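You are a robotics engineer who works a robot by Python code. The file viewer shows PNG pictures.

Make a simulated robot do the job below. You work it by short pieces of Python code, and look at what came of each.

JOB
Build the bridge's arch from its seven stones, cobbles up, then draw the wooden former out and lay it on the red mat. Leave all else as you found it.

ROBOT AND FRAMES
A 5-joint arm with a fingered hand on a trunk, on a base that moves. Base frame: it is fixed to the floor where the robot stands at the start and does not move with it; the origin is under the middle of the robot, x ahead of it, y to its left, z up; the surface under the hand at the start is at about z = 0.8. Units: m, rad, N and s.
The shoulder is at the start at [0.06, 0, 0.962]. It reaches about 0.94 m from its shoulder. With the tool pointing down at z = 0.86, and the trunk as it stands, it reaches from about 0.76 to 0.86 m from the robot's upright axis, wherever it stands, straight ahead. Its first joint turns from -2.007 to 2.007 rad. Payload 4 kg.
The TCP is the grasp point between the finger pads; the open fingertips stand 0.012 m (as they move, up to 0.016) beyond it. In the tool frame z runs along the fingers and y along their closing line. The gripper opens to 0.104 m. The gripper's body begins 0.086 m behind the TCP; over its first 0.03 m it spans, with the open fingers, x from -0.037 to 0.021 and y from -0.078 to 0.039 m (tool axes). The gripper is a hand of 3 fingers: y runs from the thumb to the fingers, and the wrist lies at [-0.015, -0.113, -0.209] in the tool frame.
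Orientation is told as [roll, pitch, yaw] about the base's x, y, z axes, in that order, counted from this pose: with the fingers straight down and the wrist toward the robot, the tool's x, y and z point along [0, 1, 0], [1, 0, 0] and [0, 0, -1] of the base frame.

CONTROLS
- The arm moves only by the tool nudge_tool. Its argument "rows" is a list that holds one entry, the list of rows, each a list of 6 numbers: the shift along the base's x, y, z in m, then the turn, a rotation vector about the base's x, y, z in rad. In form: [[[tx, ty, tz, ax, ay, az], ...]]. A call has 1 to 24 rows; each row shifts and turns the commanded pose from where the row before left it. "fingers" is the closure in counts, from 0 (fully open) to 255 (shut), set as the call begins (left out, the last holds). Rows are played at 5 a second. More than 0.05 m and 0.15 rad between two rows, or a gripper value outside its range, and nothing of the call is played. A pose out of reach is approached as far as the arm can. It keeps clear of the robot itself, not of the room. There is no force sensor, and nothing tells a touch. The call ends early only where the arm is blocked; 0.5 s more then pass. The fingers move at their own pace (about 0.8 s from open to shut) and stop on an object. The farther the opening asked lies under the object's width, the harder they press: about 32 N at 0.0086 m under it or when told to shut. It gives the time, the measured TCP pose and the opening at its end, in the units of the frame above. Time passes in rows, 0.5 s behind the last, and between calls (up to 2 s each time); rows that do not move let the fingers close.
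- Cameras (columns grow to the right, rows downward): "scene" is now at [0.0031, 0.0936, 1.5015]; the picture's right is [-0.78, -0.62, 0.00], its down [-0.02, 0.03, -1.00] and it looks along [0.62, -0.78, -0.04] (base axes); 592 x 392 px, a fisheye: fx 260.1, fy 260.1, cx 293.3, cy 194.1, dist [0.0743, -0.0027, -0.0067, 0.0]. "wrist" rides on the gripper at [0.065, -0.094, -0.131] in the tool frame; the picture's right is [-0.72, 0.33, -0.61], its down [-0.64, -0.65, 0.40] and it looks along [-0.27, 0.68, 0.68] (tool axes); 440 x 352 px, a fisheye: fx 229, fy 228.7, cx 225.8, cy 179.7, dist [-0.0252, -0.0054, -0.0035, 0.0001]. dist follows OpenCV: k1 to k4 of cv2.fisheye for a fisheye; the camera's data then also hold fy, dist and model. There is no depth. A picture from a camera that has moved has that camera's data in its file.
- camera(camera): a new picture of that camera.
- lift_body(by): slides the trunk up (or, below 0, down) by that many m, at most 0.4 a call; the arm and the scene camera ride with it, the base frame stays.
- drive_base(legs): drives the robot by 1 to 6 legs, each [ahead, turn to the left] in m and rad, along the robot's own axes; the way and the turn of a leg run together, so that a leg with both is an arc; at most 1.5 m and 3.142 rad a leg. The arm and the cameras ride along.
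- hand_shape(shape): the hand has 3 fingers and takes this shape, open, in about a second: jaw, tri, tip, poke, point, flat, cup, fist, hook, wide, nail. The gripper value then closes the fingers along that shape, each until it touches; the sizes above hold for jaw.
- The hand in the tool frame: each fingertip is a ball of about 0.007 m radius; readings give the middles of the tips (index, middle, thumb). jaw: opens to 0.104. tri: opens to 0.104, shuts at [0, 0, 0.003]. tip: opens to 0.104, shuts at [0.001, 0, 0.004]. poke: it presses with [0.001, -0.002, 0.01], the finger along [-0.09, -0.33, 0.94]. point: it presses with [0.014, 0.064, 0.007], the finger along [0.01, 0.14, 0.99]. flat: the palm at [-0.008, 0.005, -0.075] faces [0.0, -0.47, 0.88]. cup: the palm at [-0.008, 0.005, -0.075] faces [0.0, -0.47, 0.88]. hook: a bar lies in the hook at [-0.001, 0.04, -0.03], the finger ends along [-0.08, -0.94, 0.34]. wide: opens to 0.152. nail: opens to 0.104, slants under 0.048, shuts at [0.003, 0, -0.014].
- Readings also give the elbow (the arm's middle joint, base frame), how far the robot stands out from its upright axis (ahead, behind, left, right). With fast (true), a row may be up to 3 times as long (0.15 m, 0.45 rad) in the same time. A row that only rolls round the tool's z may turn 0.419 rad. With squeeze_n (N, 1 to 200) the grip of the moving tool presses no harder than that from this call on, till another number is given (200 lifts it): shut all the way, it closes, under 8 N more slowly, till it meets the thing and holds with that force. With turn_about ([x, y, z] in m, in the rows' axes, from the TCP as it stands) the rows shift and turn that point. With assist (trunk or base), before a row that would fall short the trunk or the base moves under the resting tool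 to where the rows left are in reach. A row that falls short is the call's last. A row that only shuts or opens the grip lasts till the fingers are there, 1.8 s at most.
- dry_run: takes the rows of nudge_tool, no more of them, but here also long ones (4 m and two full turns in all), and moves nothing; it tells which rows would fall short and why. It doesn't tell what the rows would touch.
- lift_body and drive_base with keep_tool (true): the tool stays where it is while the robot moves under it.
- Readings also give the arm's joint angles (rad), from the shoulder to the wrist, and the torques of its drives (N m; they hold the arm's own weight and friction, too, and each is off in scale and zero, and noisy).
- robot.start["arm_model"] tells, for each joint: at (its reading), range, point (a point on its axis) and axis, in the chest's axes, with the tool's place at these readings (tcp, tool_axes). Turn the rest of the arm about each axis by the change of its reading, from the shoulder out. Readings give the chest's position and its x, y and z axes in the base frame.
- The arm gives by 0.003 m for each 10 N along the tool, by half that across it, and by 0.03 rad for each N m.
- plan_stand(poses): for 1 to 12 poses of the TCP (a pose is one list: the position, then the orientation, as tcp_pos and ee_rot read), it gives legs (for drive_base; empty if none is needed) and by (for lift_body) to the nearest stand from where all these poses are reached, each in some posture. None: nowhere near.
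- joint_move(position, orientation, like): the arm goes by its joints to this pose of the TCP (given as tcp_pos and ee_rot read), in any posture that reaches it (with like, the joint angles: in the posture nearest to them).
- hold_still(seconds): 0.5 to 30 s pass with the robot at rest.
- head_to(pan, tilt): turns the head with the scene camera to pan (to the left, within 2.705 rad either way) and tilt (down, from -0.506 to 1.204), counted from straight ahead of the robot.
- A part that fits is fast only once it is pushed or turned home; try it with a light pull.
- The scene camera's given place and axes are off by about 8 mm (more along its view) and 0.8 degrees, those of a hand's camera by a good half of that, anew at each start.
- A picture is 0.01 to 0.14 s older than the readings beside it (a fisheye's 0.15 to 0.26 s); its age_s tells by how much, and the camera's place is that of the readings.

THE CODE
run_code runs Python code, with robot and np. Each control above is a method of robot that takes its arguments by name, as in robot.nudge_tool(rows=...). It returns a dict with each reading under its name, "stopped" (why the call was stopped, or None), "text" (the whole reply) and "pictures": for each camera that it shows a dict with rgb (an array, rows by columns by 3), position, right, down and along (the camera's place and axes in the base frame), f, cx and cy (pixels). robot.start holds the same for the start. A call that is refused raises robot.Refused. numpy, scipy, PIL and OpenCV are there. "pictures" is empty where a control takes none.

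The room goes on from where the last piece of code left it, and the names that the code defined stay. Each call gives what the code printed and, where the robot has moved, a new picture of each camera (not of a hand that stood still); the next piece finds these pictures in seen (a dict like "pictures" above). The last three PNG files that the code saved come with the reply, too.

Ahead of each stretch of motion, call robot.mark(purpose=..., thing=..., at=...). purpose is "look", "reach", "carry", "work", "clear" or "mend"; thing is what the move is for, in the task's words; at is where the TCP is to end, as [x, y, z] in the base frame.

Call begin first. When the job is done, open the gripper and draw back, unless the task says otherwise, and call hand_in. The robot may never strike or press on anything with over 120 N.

Request:
begin()

```text
The code runs in /workdir/runs/start0.
clock: 0.0
tcp_pos: [0.3891, -0.2002, 0.9535]
ee_rot: [0.006, -0.001, -0.595]
opening: 0.1038
shape: jaw
fingertips: [[0.0058, 0.0574, 0.0034], [-0.0109, 0.0589, 0.0044], [-0.0003, -0.0596, 0.0016]]
joint angles: [0.588, -0.283, 0.0, 2.347, 0.0, 0.429, 0.01]
joint torques: [-0.08, -5.14, -0.67, -6.9, 0.04, -0.52, 0.05]
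elbow: [0.0092, 0.0302, 1.2979]
trunk travel left (down, up): [-0.475, 0.515]
robot x, y, heading: [-0.0029, -0.0021, -0.005]
stands out: [0.452, 0.286, 0.326, 0.326]
chest position: [0.0003, 0.0002, 0.9616]
chest axes: [[1.0, 0.0, 0.0], [0.0, 1.0, -0.0001], [0.0, 0.0001, 1.0]]
head pan, tilt: [-0.899, 0.038]
at 0 s; pictures: scene, wrist
```

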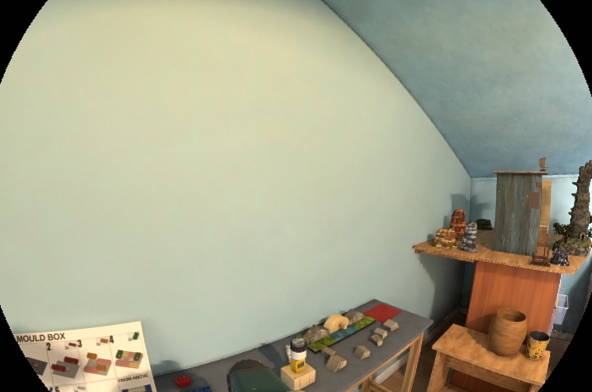

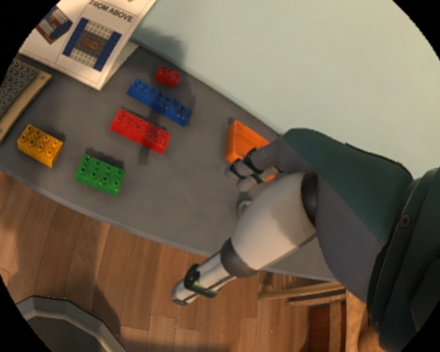

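```python
import json
s=robot.start
print(s.keys())
print(s['arm_model'])
print({k:v for k,v in s['pictures']['scene'].items() if k!='rgb'})
robot.mark(purpose="look", thing="bridge and stones", at=list(s['tcp_pos']))
r=robot.head_to(pan=-1.1, tilt=0.55)
print(r['text'])
```

```text
dict_keys(['stopped', 'text', 'clock', 'tcp_pos', 'ee_rot', 'opening', 'shape', 'fingertips', 'joint angles', 'joint torques', 'elbow', 'trunk travel left (down, up)', 'robot x, y, heading', 'stands out', 'chest position', 'chest axes', 'head pan, tilt', 'pictures', 'arm_model'])
{'at': [0.58783, -0.28222, 0.0, 2.34799, 0.0, 0.43005, 0.00995], 'range': [[-1.95477, 1.95477], [-0.31416, 2.70526], [0.0, 0.0], [0.03491, 2.56563], [0.0, 0.0], [-2.00713, 2.00713], [-3.00197, 3.00197]], 'point': [[0.06, 0.0, -0.0999], [0.06, -0.0001, 0.0001], [0.0364, 0.0157, 0.0978], [0.0112, 0.0324, 0.3364], [0.1091, -0.0328, 0.3154], [0.2857, -0.1505, 0.2008], [0.3207, -0.1738, 0.1449]], 'axis': [[0.0, 0.0001, -1.0], [0.5546, 0.8321, 0.0], [0.0, 0.0, 0.0], [0.5546, 0.8321, 0.0], [0.0, 0.0, 0.0], [0.5546, 0.8321, 0.0], [0.5007, -0.3337, -0.7987]], 'slides': [False, False, False, False, False, False, False], 'tcp': [0.3888, -0.2006, -0.0083], 'tool_axes': [[0.5612, 0.8277, 0.006], [0.8277, -0.5612, -0.0001], [0.0033, 0.0051, -1.0]]}
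{'position': array([0.0031, 0.0936, 1.5015]), 'right': array([-0.7826, -0.6225,  0.    ]), 'down': array([-0.0241,  0.0302, -0.9993]), 'along': array([ 0.622 , -0.782 , -0.0387]), 'f': 260.1, 'cx': 293.3, 'cy': 194.1, 'fy': 260.1, 'dist': array([ 0.0743, -0.0027, -0.0067,  0.    ]), 'model': 'fisheye', 'age_s': 0.192}
clock: 1.3
tcp_pos: [0.3891, -0.2002, 0.9535]
ee_rot: [0.006, -0.001, -0.595]
opening: 0.1038
shape: jaw
fingertips: [[0.0058, 0.0574, 0.0034], [-0.0109, 0.0589, 0.0044], [-0.0003, -0.0596, 0.0016]]
joint angles: [0.588, -0.283, 0.0, 2.347, 0.0, 0.429, 0.01]
joint torques: [-0.01, -5.32, -0.46, -6.65, 0.08, -0.55, 0.03]
elbow: [0.0092, 0.0302, 1.2979]
trunk travel left (down, up): [-0.475, 0.515]
robot x, y, heading: [-0.0029, -0.0021, -0.005]
stands out: [0.452, 0.286, 0.326, 0.326]
chest position: [0.0003, 0.0002, 0.9616]
chest axes: [[1.0, 0.0, 0.0], [0.0, 1.0, -0.0001], [0.0, 0.0001, 1.0]]
head pan, tilt: [-1.098, 0.548]
at 1 s; pictures: scene, wrist
```

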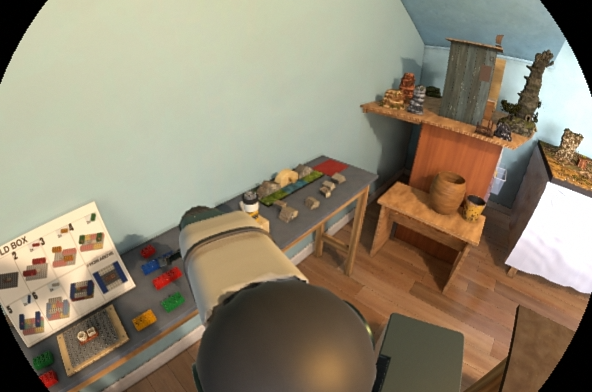

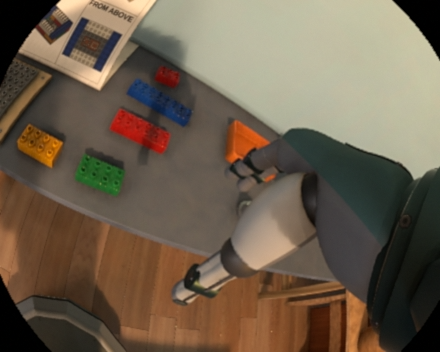

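```python
import cv2
from PIL import Image, ImageDraw
from scipy.spatial.transform import Rotation as Rot
def KD(p):
    return np.array([[p['f'],0,p['cx']],[0,p['fy'],p['cy']],[0,0,1.]]), np.array(p['dist'],float).reshape(4,1)
def Rc(p): return np.stack([p['right'],p['down'],p['along']],1).astype(float)
def ray(p,u,v):
    x=(u-p['cx'])/p['f']; y=(v-p['cy'])/p['fy']; td=np.hypot(x,y); k=p['dist']; t=td
    for _ in range(20):
        f=t*(1+k[0]*t**2+k[1]*t**4+k[2]*t**6+k[3]*t**8)-td
        t-=f/(1+3*k[0]*t**2+5*k[1]*t**4+7*k[2]*t**6+9*k[3]*t**8)
    d=np.array([np.sin(t)*x/max(td,1e-9),np.sin(t)*y/max(td,1e-9),np.cos(t)])
    d=Rc(p)@d
    return d/np.linalg.norm(d)
def onz(p,u,v,z):
    d=ray(p,u,v); o=np.array(p['position']); return o+d*(z-o[2])/d[2]
def proj(p,P):
    P=np.asarray(P,float); Q=(P.reshape(-1,3)-np.array(p['position']))@Rc(p)
    r=np.hypot(Q[:,0],Q[:,1]); t=np.arctan2(r,Q[:,2]); k=p['dist']
    td=t*(1+k[0]*t**2+k[1]*t**4+k[2]*t**6+k[3]*t**8)
    s=td/np.maximum(r,1e-12)
    return np.stack([p['cx']+p['f']*Q[:,0]*s,p['cy']+p['fy']*Q[:,1]*s],1).reshape(P.shape[:-1]+(2,))
def crop(p,box,s,name,grid=True):
    im=Image.fromarray(p['rgb']).crop(box).resize(((box[2]-box[0])*s,(box[3]-box[1])*s),Image.BICUBIC)
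    if grid:
        d=ImageDraw.Draw(im); st=10 if s>=6 else 20
        for u in range(-(-box[0]//st)*st,box[2],st):
            x=(u-box[0]+.5)*s; d.line([(x,0),(x,8)],fill='yellow'); d.text((x+2,8),str(u),fill='yellow')
        for v in range(-(-box[1]//st)*st,box[3],st):
            y=(v-box[1]+.5)*s; d.line([(0,y),(8,y)],fill='yellow'); d.text((10,y-4),str(v),fill='yellow')
    im.save(name); return im
S1=seen['scene']
crop(S1,(230,140,390,260),7,'a.png')
for n,(u,v) in dict(mat=(331,167),former=(287,181),st1=(288,215),st2=(312,204),st5=(338,179),corner=(377,174),cback=(324,155),front=(285,248),front2=(80,388),back=(200,213),back2=(140,246)).items():
    print(n,onz(S1,u,v,0.8).round(3))
```

```text
mat [ 0.411 -1.233  0.8  ]
former [ 0.558 -0.964  0.8  ]
st1 [ 0.411 -0.701  0.8  ]
st2 [ 0.355 -0.824  0.8  ]
st5 [ 0.327 -1.109  0.8  ]
corner [ 0.146 -1.273  0.8  ]
cback [ 0.513 -1.382  0.8  ]
front [ 0.326 -0.516  0.8  ]
front2 [0.522 0.232 0.8  ]
back [ 0.763 -0.532  0.8  ]
back2 [ 0.826 -0.242  0.8  ]
at 1 s; pictures: a.png
```

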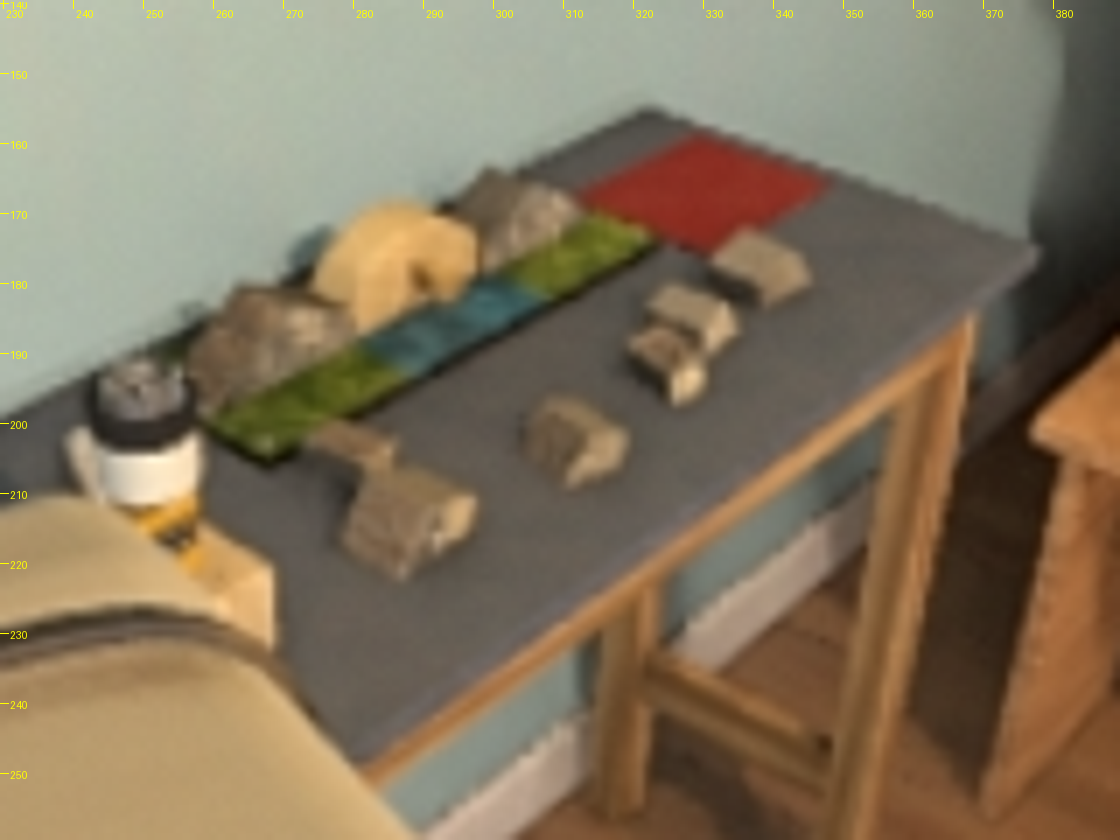

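```python
robot.mark(purpose="look", thing="floor on the way to the bridge", at=list(s['tcp_pos']))
r=robot.head_to(pan=-2.0, tilt=0.85)
S2=r['pictures']['scene']
print({k:v for k,v in S2.items() if k!='rgb'})
crop(S2,(0,0,592,392),2,'a.png')
```

```text
Traceback (most recent call last):
  File "code3", line 4, in <module>
    S2=r['pictures']['scene']
       ~~~~~~~~~~~~~^^^^^^^^^
KeyError: 'scene'
at 3 s; pictures: scene, wrist
```

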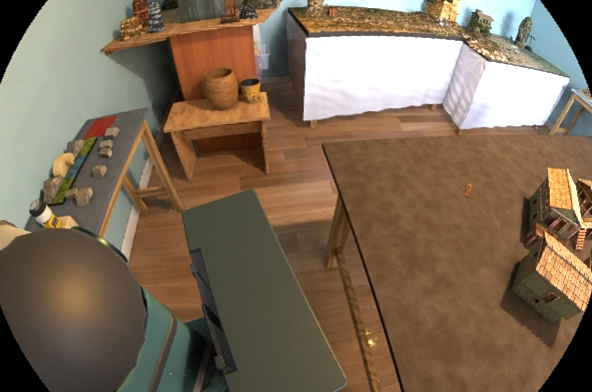

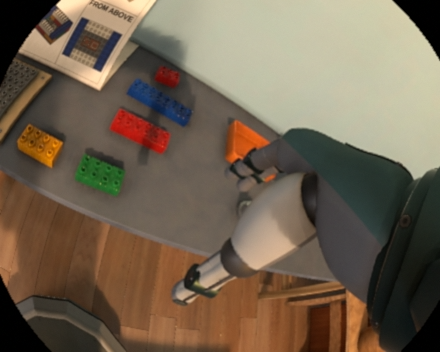

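```python
S2=seen['scene']
print({k:v for k,v in S2.items() if k!='rgb'})
crop(S2,(0,0,592,392),2,'a.png')
for n,(u,v) in dict(c=(323,144),e=(403,390),e2=(360,270),f=(550,135),tc=(147,109),tf=(110,215)).items():
    print(n,[onz(S2,u,v,z).round(3) for z in (0.7,0.8,0.9)])
for n,(u,v) in dict(bigleg=(331,267),benchL=(191,177),benchR=(268,173),tleg=(182,213),tleg2=(145,214),cloth=(308,122),cloth2=(440,105)).items():
    print(n,onz(S2,u,v,0).round(3))
for n,(u,v) in dict(a=(183,210),b=(254,189),c=(346,383)).items():
    print(n,[onz(S2,u,v,z).round(3) for z in (0.3,0.8,1.0,1.2)])
```

```text
{'position': array([-0.0953,  0.0955,  1.4214]), 'right': array([-0.9102,  0.4143,  0.    ]), 'down': array([ 0.3112,  0.6836, -0.6601]), 'along': array([-0.2735, -0.6008, -0.7511]), 'f': 260.1, 'cx': 293.3, 'cy': 194.1, 'fy': 260.1, 'dist': array([ 0.0743, -0.0027, -0.0067,  0.    ]), 'model': 'fisheye', 'age_s': 0.174}
c [array([-0.605, -0.7  ,  0.7  ]), array([-0.534, -0.59 ,  0.8  ]), array([-0.464, -0.48 ,  0.9  ])]
e [array([-0.337,  0.234,  0.7  ]), array([-0.304,  0.214,  0.8  ]), array([-0.27 ,  0.195,  0.9  ])]
e2 [array([-0.415, -0.119,  0.7  ]), array([-0.371, -0.089,  0.8  ]), array([-0.326, -0.059,  0.9  ])]
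f [array([-2.26 , -0.233,  0.7  ]), array([-1.96 , -0.188,  0.8  ]), array([-1.66 , -0.142,  0.9  ])]
tc [array([ 0.172, -1.489,  0.7  ]), array([ 0.135, -1.269,  0.8  ]), array([ 0.098, -1.049,  0.9  ])]
tf [array([ 0.345, -0.681,  0.7  ]), array([ 0.284, -0.573,  0.8  ]), array([ 0.223, -0.466,  0.9  ])]
bigleg [-0.578 -0.422  0.   ]
benchL [ 0.063 -1.551  0.   ]
benchR [-0.523 -1.325  0.   ]
tleg [ 0.188 -1.208  0.   ]
tleg2 [ 0.471 -1.319  0.   ]
cloth [-1.139 -1.845  0.   ]
cloth2 [-2.89 -1.63  0.  ]
a [array([ 0.119, -0.952,  0.3  ]), array([ 0.024, -0.485,  0.8  ]), array([-0.015, -0.298,  1.   ]), array([-0.053, -0.111,  1.2  ])]
b [array([-0.31 , -0.934,  0.3  ]), array([-0.214, -0.475,  0.8  ]), array([-0.176, -0.291,  1.   ]), array([-0.138, -0.108,  1.2  ])]
c [array([-0.287,  0.167,  0.3  ]), array([-0.201,  0.135,  0.8  ]), array([-0.167,  0.122,  1.   ]), array([-0.133,  0.11 ,  1.2  ])]
at 3 s; pictures: a.png
```

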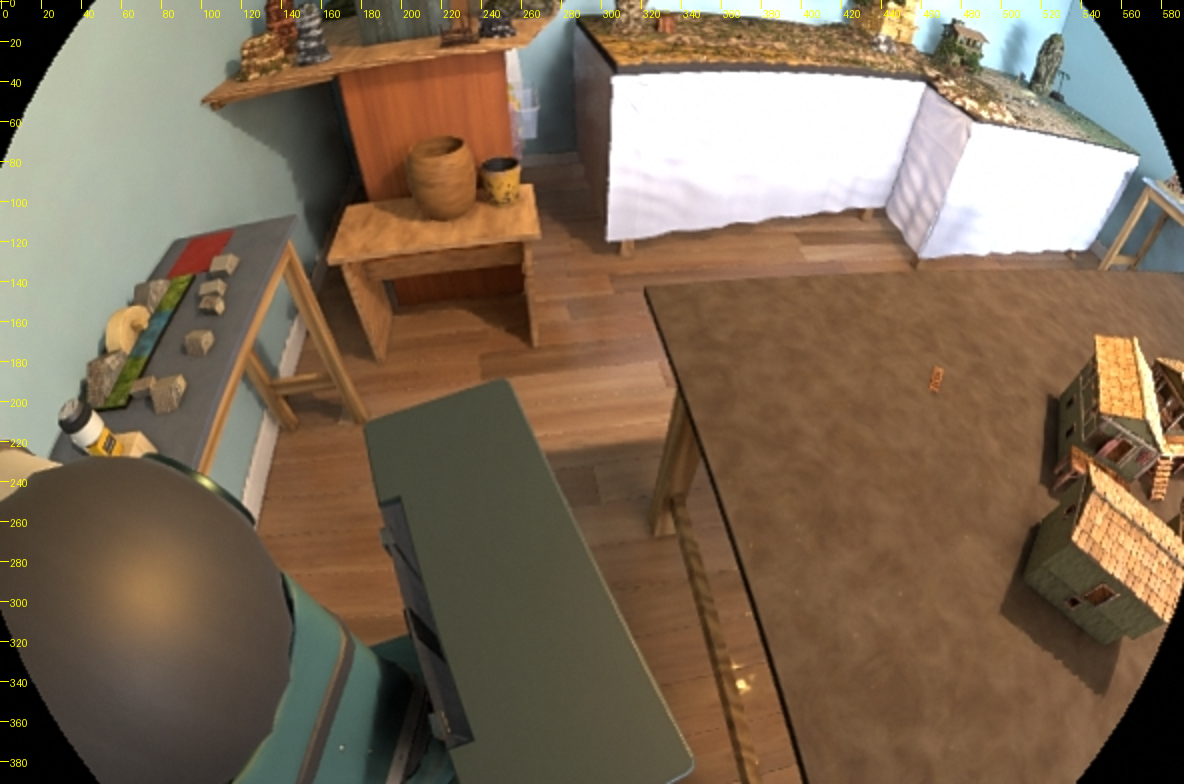

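```python
W0=seen['wrist']
print({k:v for k,v in W0.items() if k!='rgb'})
for n,(u,v) in dict(a=(35,297),b=(62,300),c=(88,310),d=(112,335),e=(14,305)).items():
    print(n,[onz(W0,u,v,z).round(3) for z in (0.,0.2,0.3,0.4)])
for n,(u,v) in dict(a=(0,169),b=(100,220),c=(200,254),d=(330,281),w1=(137,45),w2=(230,100)).items():
    print(n,[onz(W0,u,v,z).round(3) for z in (0.8,)])
crop(W0,(0,0,440,352),3,'a.png')
crop(S1,(0,0,592,392),2,'b.png')
```

```text
{'position': array([ 0.3478, -0.0953,  1.0837]), 'right': array([-0.1356, -0.7811,  0.6095]), 'down': array([-0.8988, -0.1619, -0.4075]), 'along': array([ 0.417 , -0.603 , -0.6801]), 'f': 229.0, 'cx': 225.8, 'cy': 179.7, 'fy': 228.7, 'dist': array([-0.0252, -0.0054, -0.0035,  0.0001]), 'model': 'fisheye', 'age_s': 0.171}
a [array([0.258, 0.097, 0.   ]), array([0.274, 0.062, 0.2  ]), array([0.283, 0.044, 0.3  ]), array([0.291, 0.026, 0.4  ])]
b [array([ 0.261, -0.038,  0.   ]), array([ 0.277, -0.048,  0.2  ]), array([ 0.285, -0.054,  0.3  ]), array([ 0.293, -0.059,  0.4  ])]
c [array([ 0.224, -0.158,  0.   ]), array([ 0.247, -0.146,  0.2  ]), array([ 0.258, -0.141,  0.3  ]), array([ 0.27 , -0.135,  0.4  ])]
d [array([ 0.103, -0.255,  0.   ]), array([ 0.148, -0.225,  0.2  ]), array([ 0.171, -0.211,  0.3  ]), array([ 0.194, -0.196,  0.4  ])]
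e [array([0.199, 0.218, 0.   ]), array([0.227, 0.16 , 0.2  ]), array([0.241, 0.131, 0.3  ]), array([0.254, 0.102, 0.4  ])]
a [array([0.47 , 0.024, 0.8  ])]
b [array([ 0.427, -0.131,  0.8  ])]
c [array([ 0.389, -0.276,  0.8  ])]
d [array([ 0.285, -0.65 ,  0.8  ])]
w1 [array([ 0.824, -0.142,  0.8  ])]
w2 [array([ 0.753, -0.4  ,  0.8  ])]
at 3 s; pictures: a.png, b.png
```

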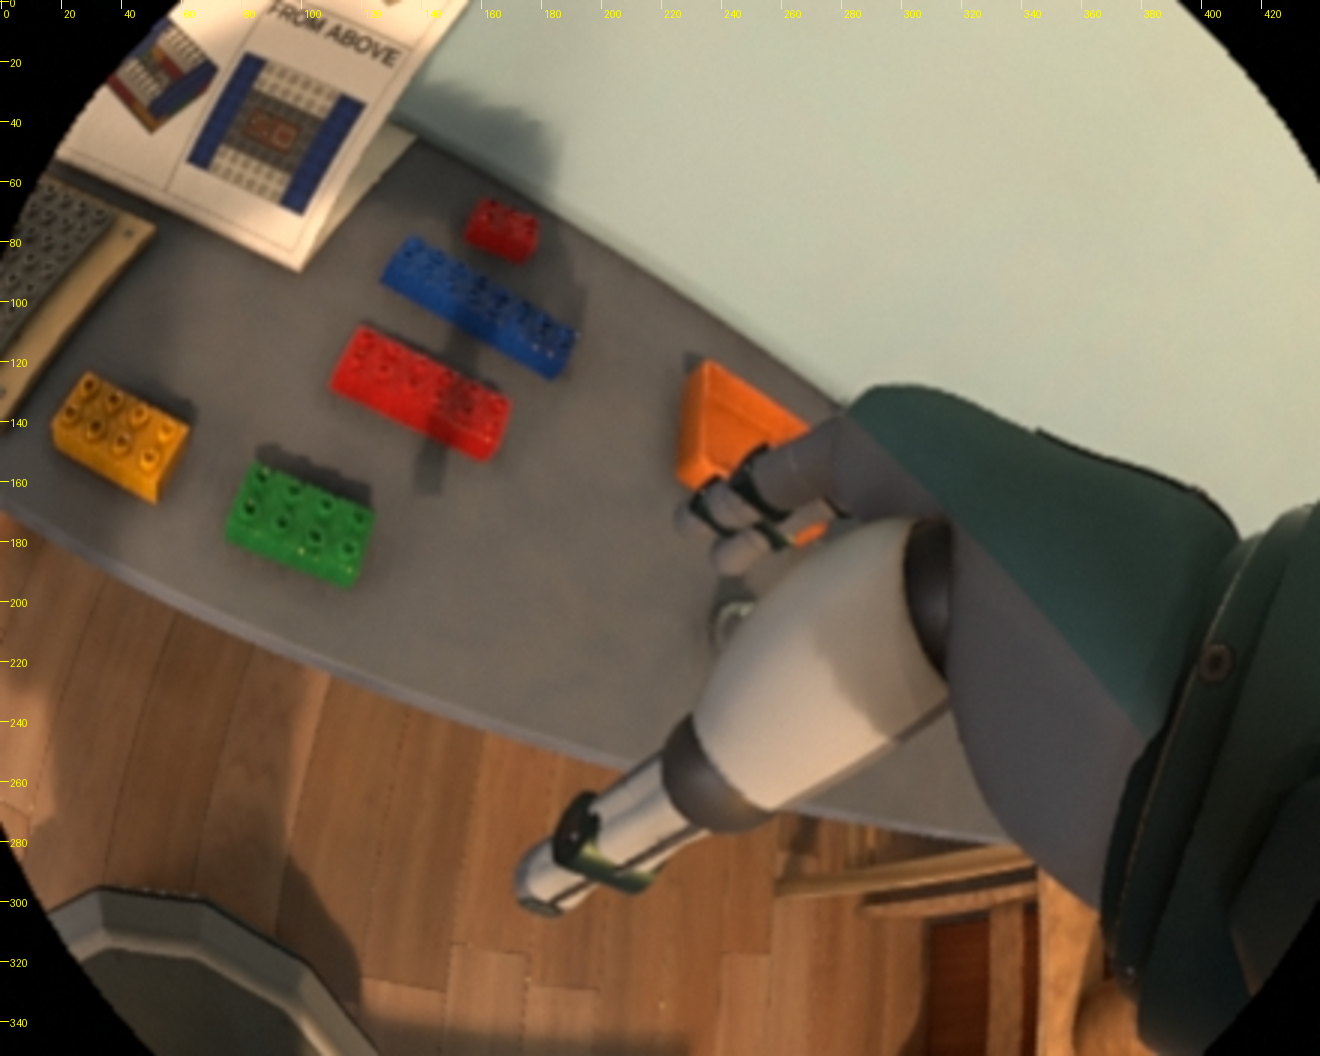

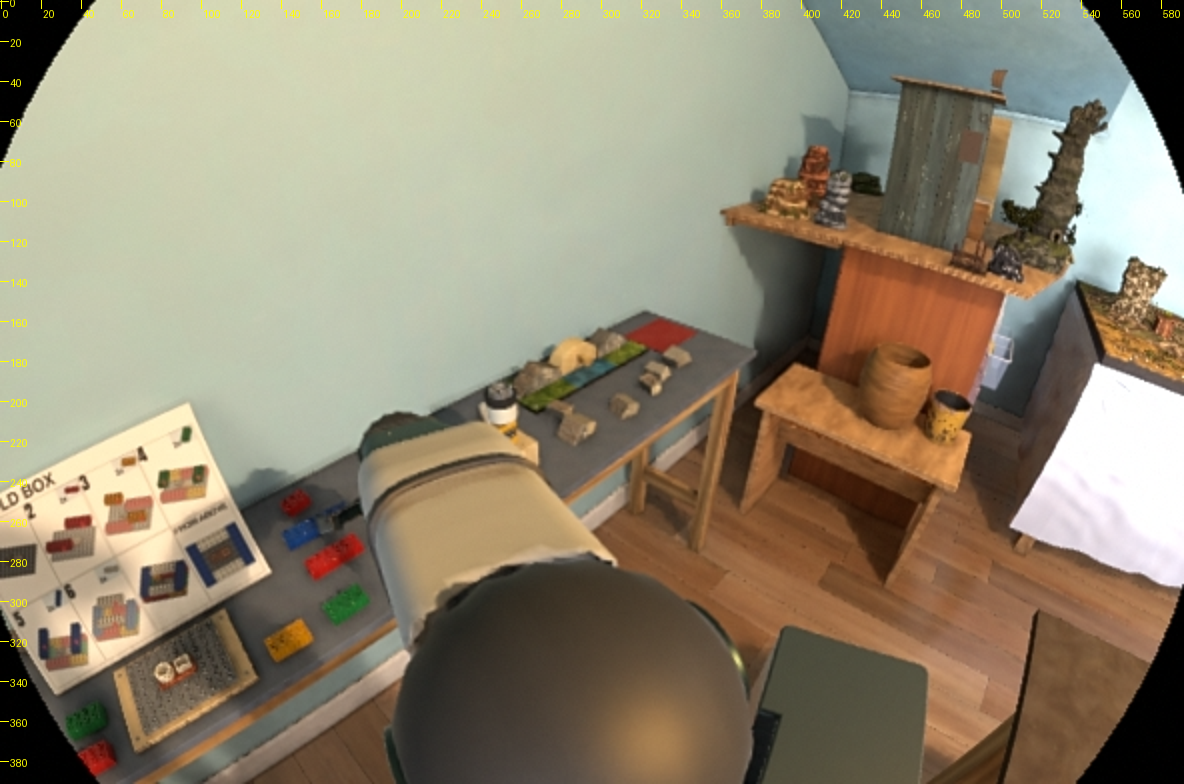

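```python
a=0.255
nv=np.array([np.cos(a),-np.sin(a),0]); tv=np.array([np.sin(a),np.cos(a),0])
def nt(P): return np.array([P@nv,P@tv,P[2]]).round(3)
for n,(u,v) in dict(b1=(267.5,205),b2=(323,173),r1=(286.5,193.5),r2=(307,182),mat1=(330,175),mat2=(347,166),mat3=(329,158.5),mat4=(311,167)).items():
    print(n,nt(onz(S1,u,v,0.803)))
for n,(u,v) in dict(b1=(62.5,203.5),b2=(96,138),r1=(72,180),r2=(84.5,155),corner=(147,109)).items():
    print(n,nt(onz(S2,u,v,0.803)))
AM=s['arm_model']; q0=np.array(AM['at']); AX=np.array(AM['axis']); PT=np.array(AM['point']); RNG=np.array(AM['range'])
R0t=np.array(AM['tool_axes']).T; P0t=np.array(AM['tcp'])
U_,_,V_=np.linalg.svd(R0t); R0t=U_@V_
JI=[0,1,3,5,6]
def fk_chest(q):
    R=np.eye(3); t=np.zeros(3)
    for j in JI:
        Rj=Rot.from_rotvec(AX[j]/np.linalg.norm(AX[j])*(q[j]-q0[j])).as_matrix()
        t=t+R@(PT[j]-Rj@PT[j]); R=R@Rj
    return R@P0t+t, R@R0t
RD=np.array([[0,1,0],[1,0,0],[0,0,-1.]]).T
def R_of(e): return Rot.from_euler('xyz',e).as_matrix()@RD
def e_of(R): return Rot.from_matrix(R@RD.T).as_euler('xyz')
p,R=fk_chest(s['joint angles']); print(p+s['chest position'],e_of(R))
```

```text
b1 [ 0.692 -0.566  0.803]
b2 [ 0.694 -0.989  0.803]
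r1 [ 0.696 -0.695  0.803]
r2 [ 0.695 -0.849  0.803]
mat1 [ 0.651 -0.995  0.803]
mat2 [ 0.643 -1.161  0.803]
mat3 [ 0.785 -1.178  0.803]
mat4 [ 0.791 -1.005  0.803]
b1 [ 0.679 -0.572  0.803]
b2 [ 0.684 -0.995  0.803]
r1 [ 0.69  -0.703  0.803]
r2 [ 0.695 -0.867  0.803]
corner [ 0.448 -1.188  0.803]
[ 0.38953864 -0.20076899  0.95415979] [ 0.006089   -0.00270431 -0.5960334 ]
at 3 s; pictures: none, as the robot has not moved
```

```python
robot.mark(purpose="reach", thing="the bridge's stones", at=[-0.36,-1.06,0.953])
r=robot.drive_base(legs=[[0,-1.491],[0.731,-0.33]])
print(r['text'])
robot.mark(purpose="look", thing="bridge and stones", at=list(r['tcp_pos']))
r=robot.head_to(pan=1.42, tilt=0.95)
print(r['text'])
```

```text
clock: 10.6
tcp_pos: [-0.3319, -1.0618, 0.9538]
ee_rot: [0.007, 0.001, -2.394]
opening: 0.1038
shape: jaw
fingertips: [[0.0058, 0.0574, 0.0034], [-0.0109, 0.0589, 0.0044], [-0.0003, -0.0596, 0.0016]]
joint angles: [0.588, -0.283, 0.0, 2.347, 0.0, 0.431, 0.01]
joint torques: [-0.31, -5.41, -0.54, -6.74, 0.02, -0.6, 0.03]
elbow: [-0.019, -0.7475, 1.2963]
trunk travel left (down, up): [-0.475, 0.515]
robot x, y, heading: [-0.0519, -0.7285, -1.794]
stands out: [0.451, 0.286, 0.326, 0.326]
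chest position: [-0.0489, -0.7275, 0.9629]
chest axes: [[-0.2264, -0.974, 0.0004], [0.974, -0.2264, 0.0], [0.0001, 0.0004, 1.0]]
head pan, tilt: [-1.998, 0.85]
clock: 13.9
tcp_pos: [-0.3321, -1.0618, 0.9536]
ee_rot: [0.005, 0.001, -2.396]
opening: 0.1038
shape: jaw
fingertips: [[0.0058, 0.0574, 0.0034], [-0.0109, 0.0589, 0.0044], [-0.0003, -0.0596, 0.0016]]
joint angles: [0.588, -0.283, 0.0, 2.347, 0.0, 0.431, 0.01]
joint torques: [-0.23, -5.21, -0.17, -7.06, 0.05, -0.51, 0.03]
elbow: [-0.019, -0.7475, 1.2963]
trunk travel left (down, up): [-0.475, 0.515]
robot x, y, heading: [-0.0519, -0.7283, -1.794]
stands out: [0.452, 0.286, 0.326, 0.326]
chest position: [-0.0489, -0.7277, 0.9629]
chest axes: [[-0.2271, -0.9739, 0.0], [0.9739, -0.2271, -0.0001], [0.0001, 0.0, 1.0]]
head pan, tilt: [1.422, 0.949]
at 14 s; pictures: scene, wrist
```

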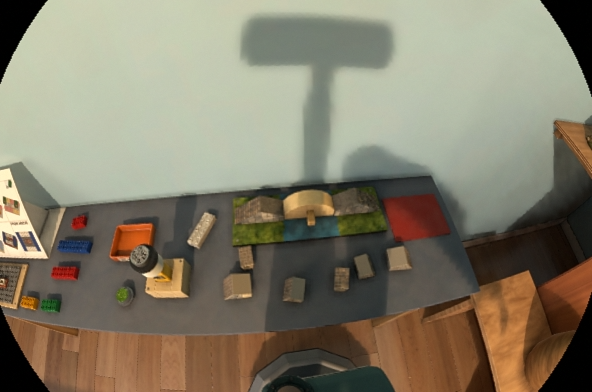

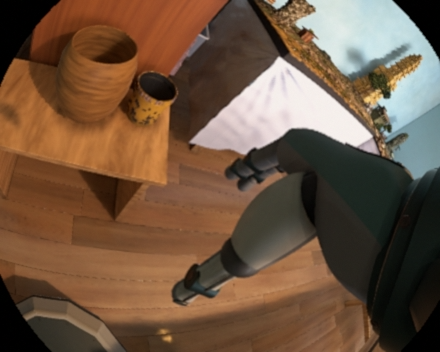

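```python
S3=seen['scene']
print({k:v for k,v in S3.items() if k!='rgb'})
crop(S3,(175,175,315,315),9,'a.png')
crop(S3,(275,175,415,315),9,'b.png')
```

```text
{'position': array([ 0.2053, -0.7378,  1.4132]), 'right': array([-0.3693, -0.9293,  0.    ]), 'down': array([-0.7556,  0.3003, -0.5821]), 'along': array([ 0.541 , -0.215 , -0.8131]), 'f': 260.1, 'cx': 293.3, 'cy': 194.1, 'fy': 260.1, 'dist': array([ 0.0743, -0.0027, -0.0067,  0.    ]), 'model': 'fisheye', 'age_s': 0.183}
at 14 s; pictures: a.png, b.png
```

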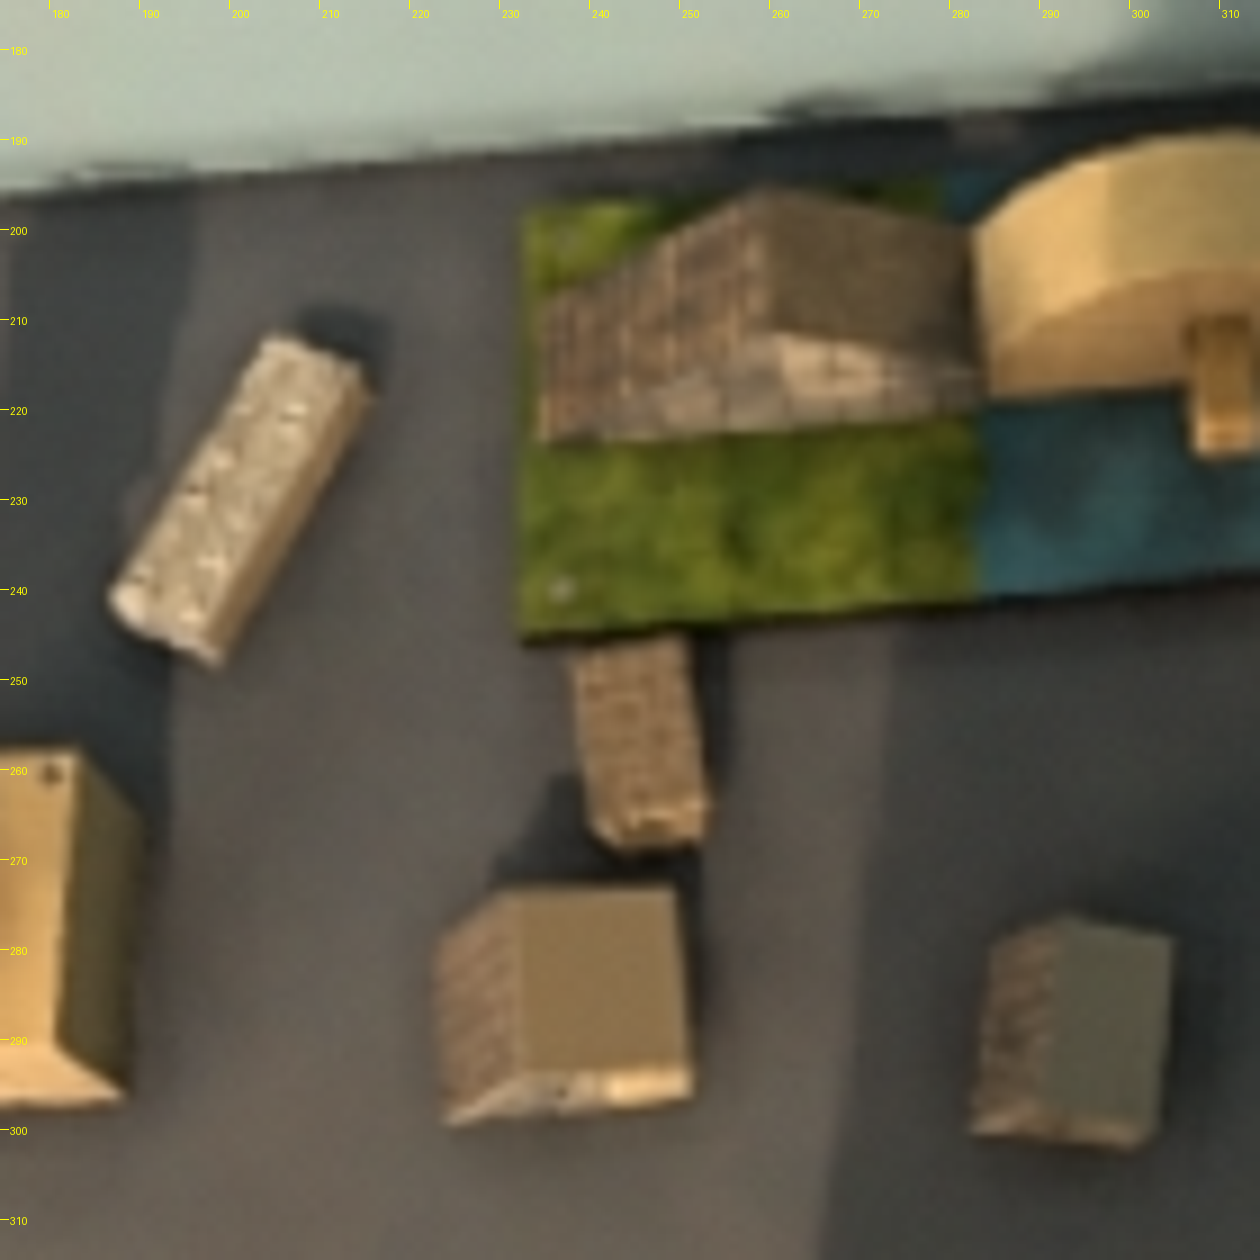

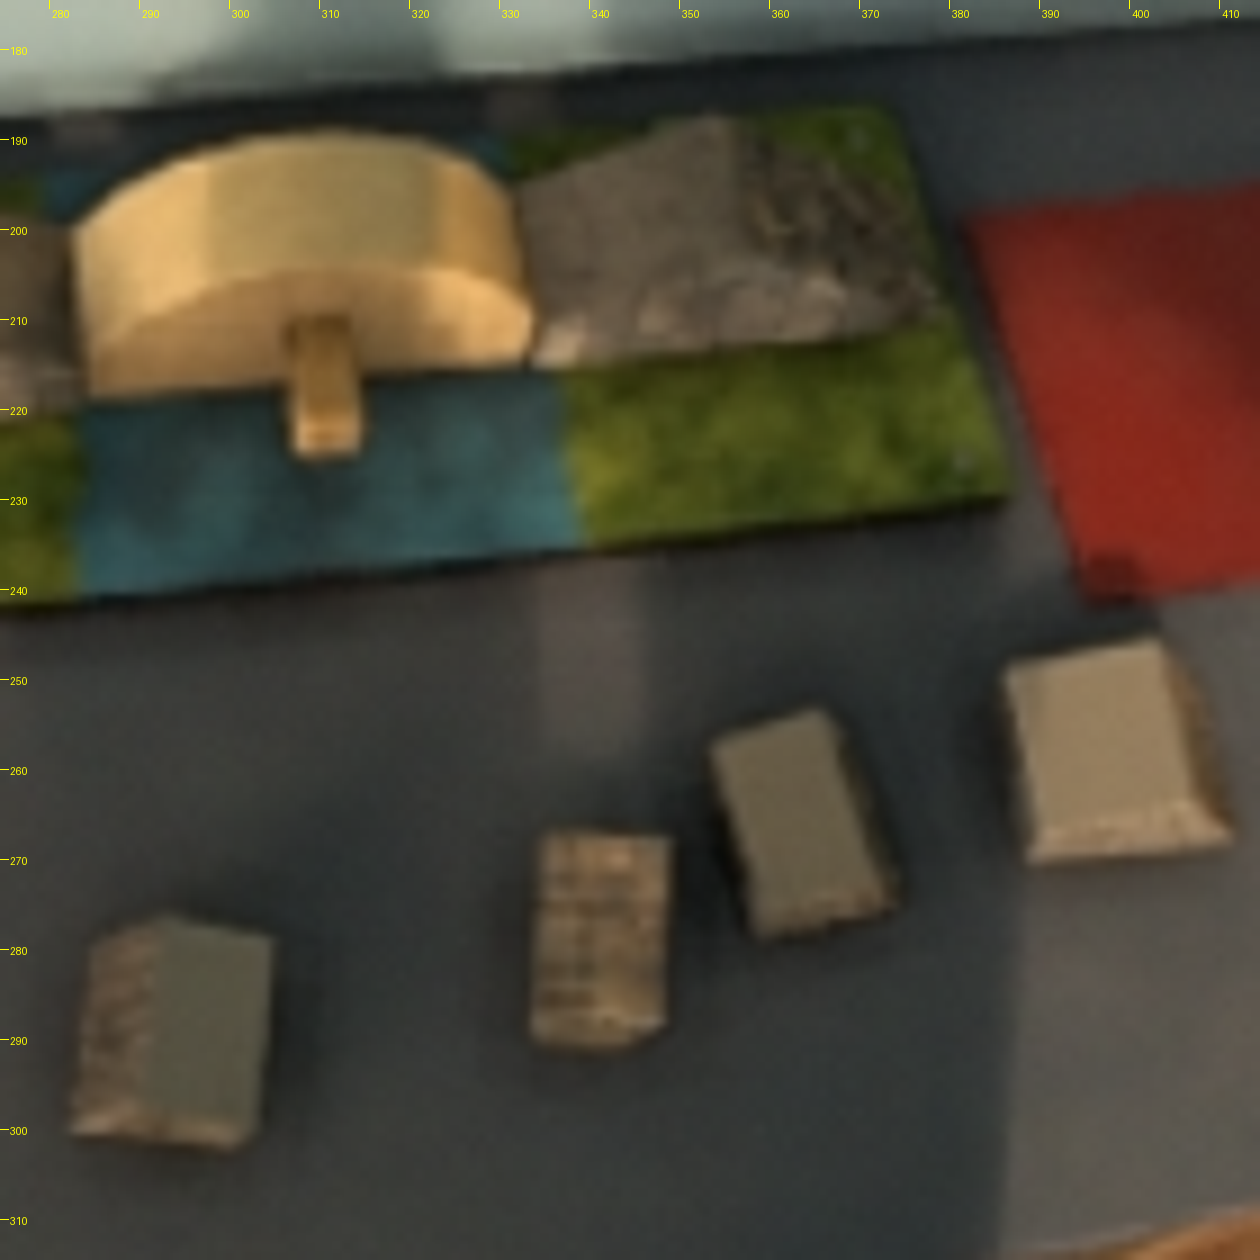

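```python
crop(S3,(90,190,240,330),8,'a.png')
crop(S3,(370,160,500,320),7,'b.png')
def ortho(p,z,nr,tr,res=0.0005,name=None):
    ns=np.arange(nr[1],nr[0],-res); ts=np.arange(tr[1],tr[0],-res)
    N,T=np.meshgrid(ns,ts,indexing='ij')
    P=N[...,None]*nv+T[...,None]*tv+np.array([0,0,z])
    uv=proj(p,P).astype(np.float32)
    im=Image.fromarray(cv2.remap(p['rgb'],uv[...,0],uv[...,1],cv2.INTER_CUBIC))
    d=ImageDraw.Draw(im)
    for t in np.arange(np.ceil(tr[0]/0.02)*0.02,tr[1],0.02):
        x=(tr[1]-t)/res; d.line([(x,0),(x,8)],fill='yellow'); d.text((x-12,9),'%.2f'%t,fill='yellow')
    for n in np.arange(np.ceil(nr[0]/0.02)*0.02,nr[1],0.02):
        y=(nr[1]-n)/res; d.line([(0,y),(8,y)],fill='yellow'); d.text((10,y-4),'%.2f'%n,fill='yellow')
    if name: im.save(name)
    return im
ortho(S3,0.8,(0.42,0.92),(-1.2,-0.42),0.0005,'c.png')
```

```text
at 14 s; pictures: a.png, b.png, c.png
```

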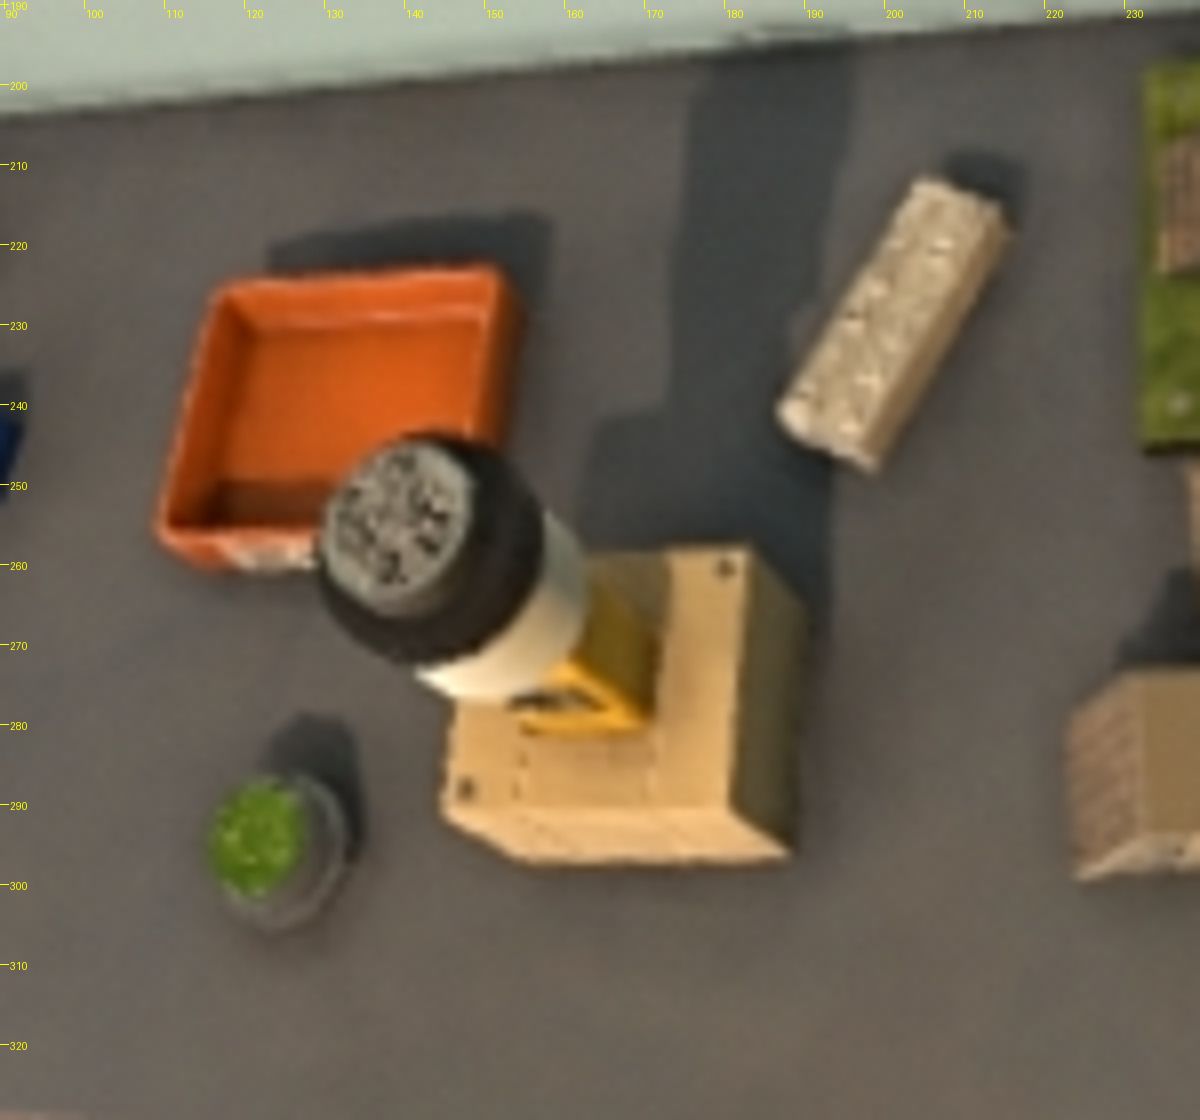

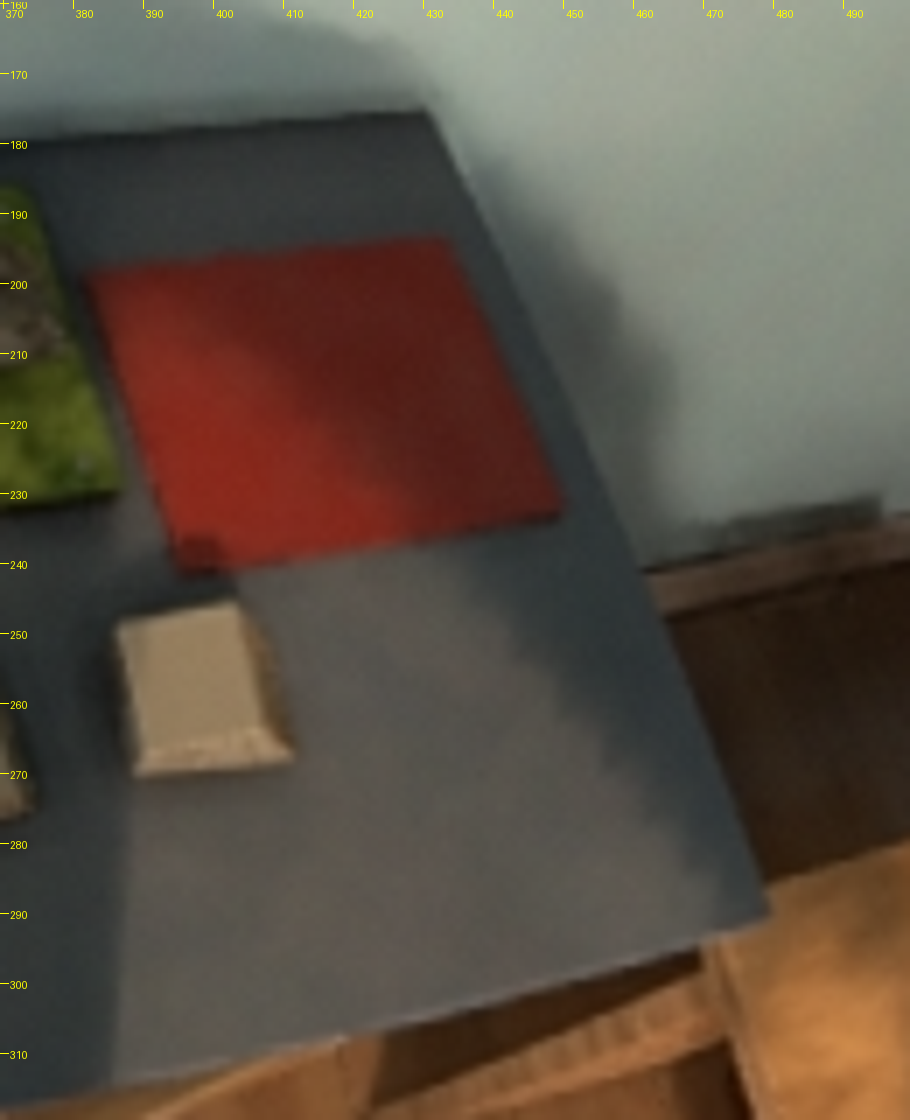

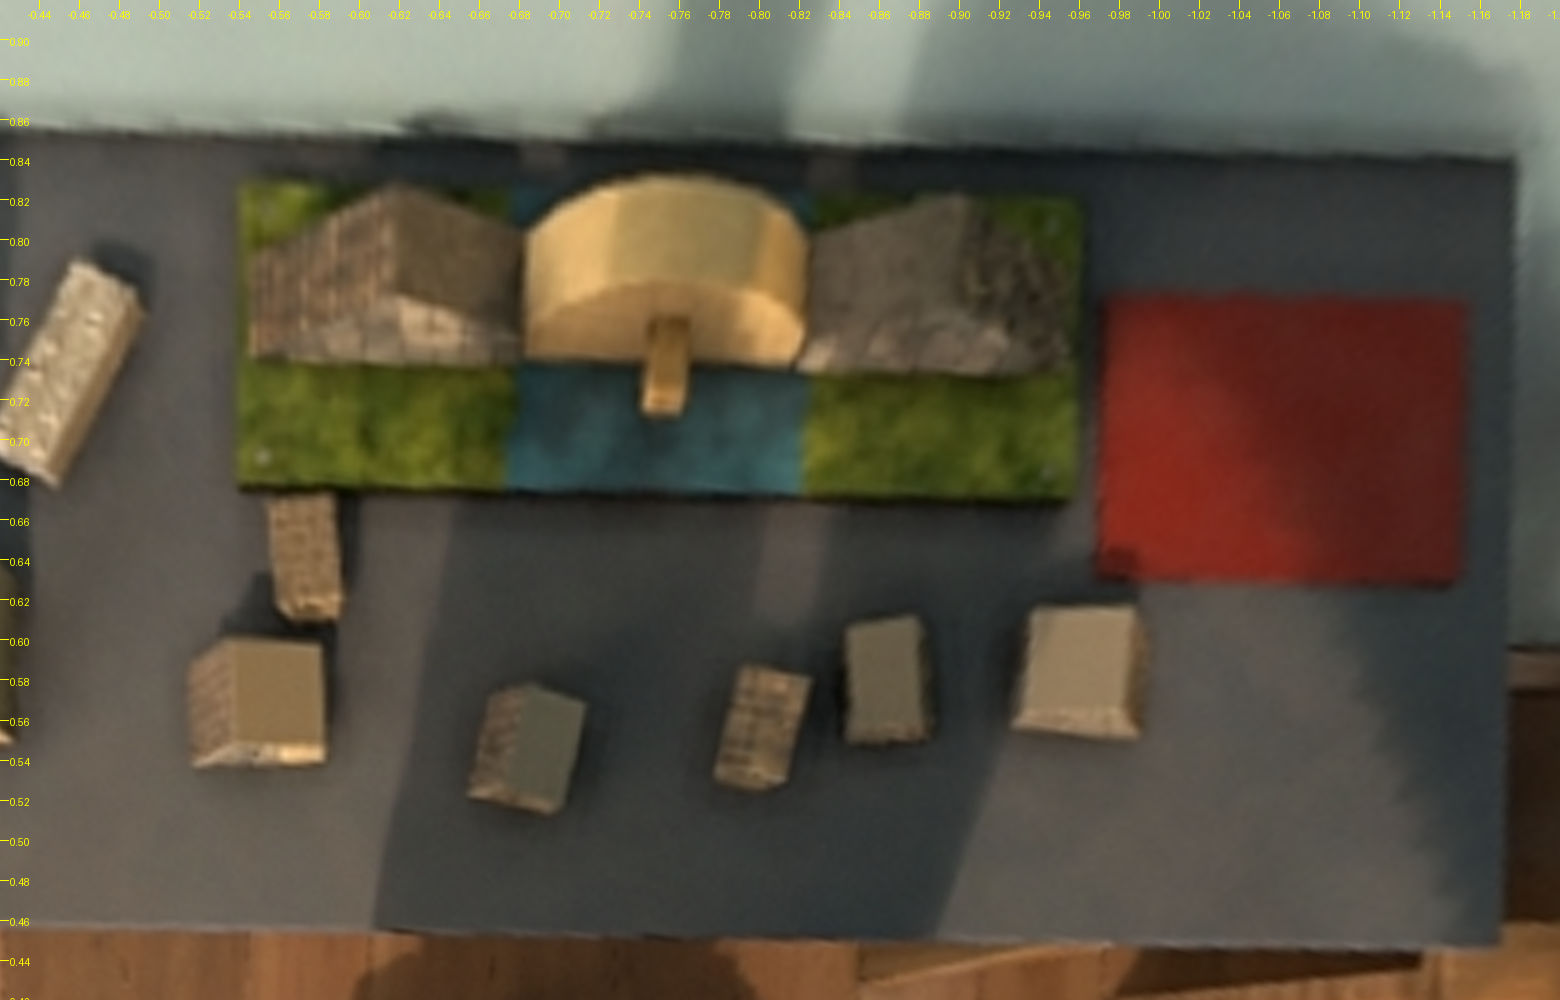

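```python
robot.mark(purpose="look", thing="stones' profiles and the former", at=[-0.332,-1.062,0.62])
r=robot.lift_body(by=-0.33)
print(r['text'])
S4=robot.camera(camera='scene')['pictures']['scene']
print({k:v for k,v in S4.items() if k!='rgb'})
```

```text
clock: 16.0
tcp_pos: [-0.3342, -1.0602, 0.8297]
ee_rot: [0.007, 0.001, -2.396]
opening: 0.1038
shape: jaw
fingertips: [[0.0058, 0.0574, 0.0034], [-0.0109, 0.0589, 0.0044], [-0.0003, -0.0596, 0.0016]]
joint angles: [0.586, -0.283, 0.0, 2.346, 0.0, 0.433, 0.01]
joint torques: [0.14, -4.73, -0.31, -6.82, 0.04, -0.6, 0.04]
elbow: [-0.0238, -0.75, 1.1733]
out of reach, approached as far as the arm can: row 1 (row 1: the arm would meet the robot's body; short by 0.205 m and 0.0 rad)
trunk travel left (down, up): [-0.35, 0.64]
robot x, y, heading: [-0.0519, -0.7283, -1.794]
stands out: [0.452, 0.286, 0.326, 0.326]
chest position: [-0.0511, -0.7274, 0.8367]
chest axes: [[-0.2271, -0.9739, 0.0], [0.9739, -0.2271, 0.0], [0.0, -0.0001, 1.0]]
head pan, tilt: [1.422, 0.949]
{'position': array([ 0.2053, -0.7378,  1.2882]), 'right': array([-0.3692, -0.9293,  0.    ]), 'down': array([-0.7557,  0.3002, -0.5821]), 'along': array([ 0.541 , -0.2149, -0.8131]), 'f': 260.1, 'cx': 293.3, 'cy': 194.1, 'fy': 260.1, 'dist': array([ 0.0743, -0.0027, -0.0067,  0.    ]), 'model': 'fisheye', 'age_s': 0.179}
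at 16 s; pictures: scene, wrist
```

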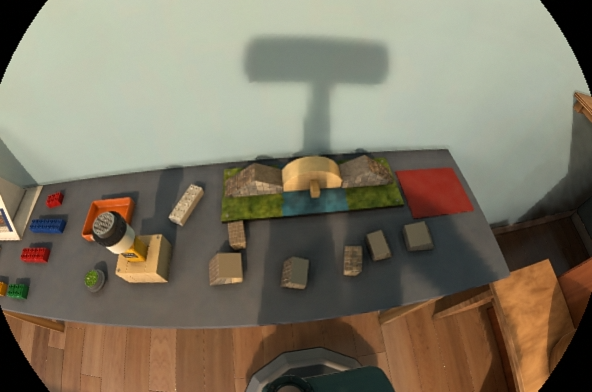

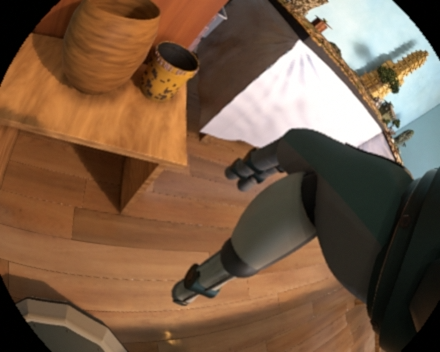

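```python
def snap(cam,n=4):
    ps=[robot.camera(camera=cam)['pictures'][cam] for _ in range(n)]
    p=dict(ps[-1]); p['rgb']=np.clip(np.mean([q['rgb'].astype(float) for q in ps],0)+0.5,0,255).astype(np.uint8)
    return p
def bright(p,g=0.75):
    q=dict(p); q['rgb']=(255*(p['rgb']/255.)**g).astype(np.uint8); return q
S4=snap('scene',6)
crop(bright(S4),(160,145,290,295),9,'a.png')
crop(bright(S4),(270,145,440,295),8,'b.png')
```

```text
at 16 s; pictures: a.png, b.png
```

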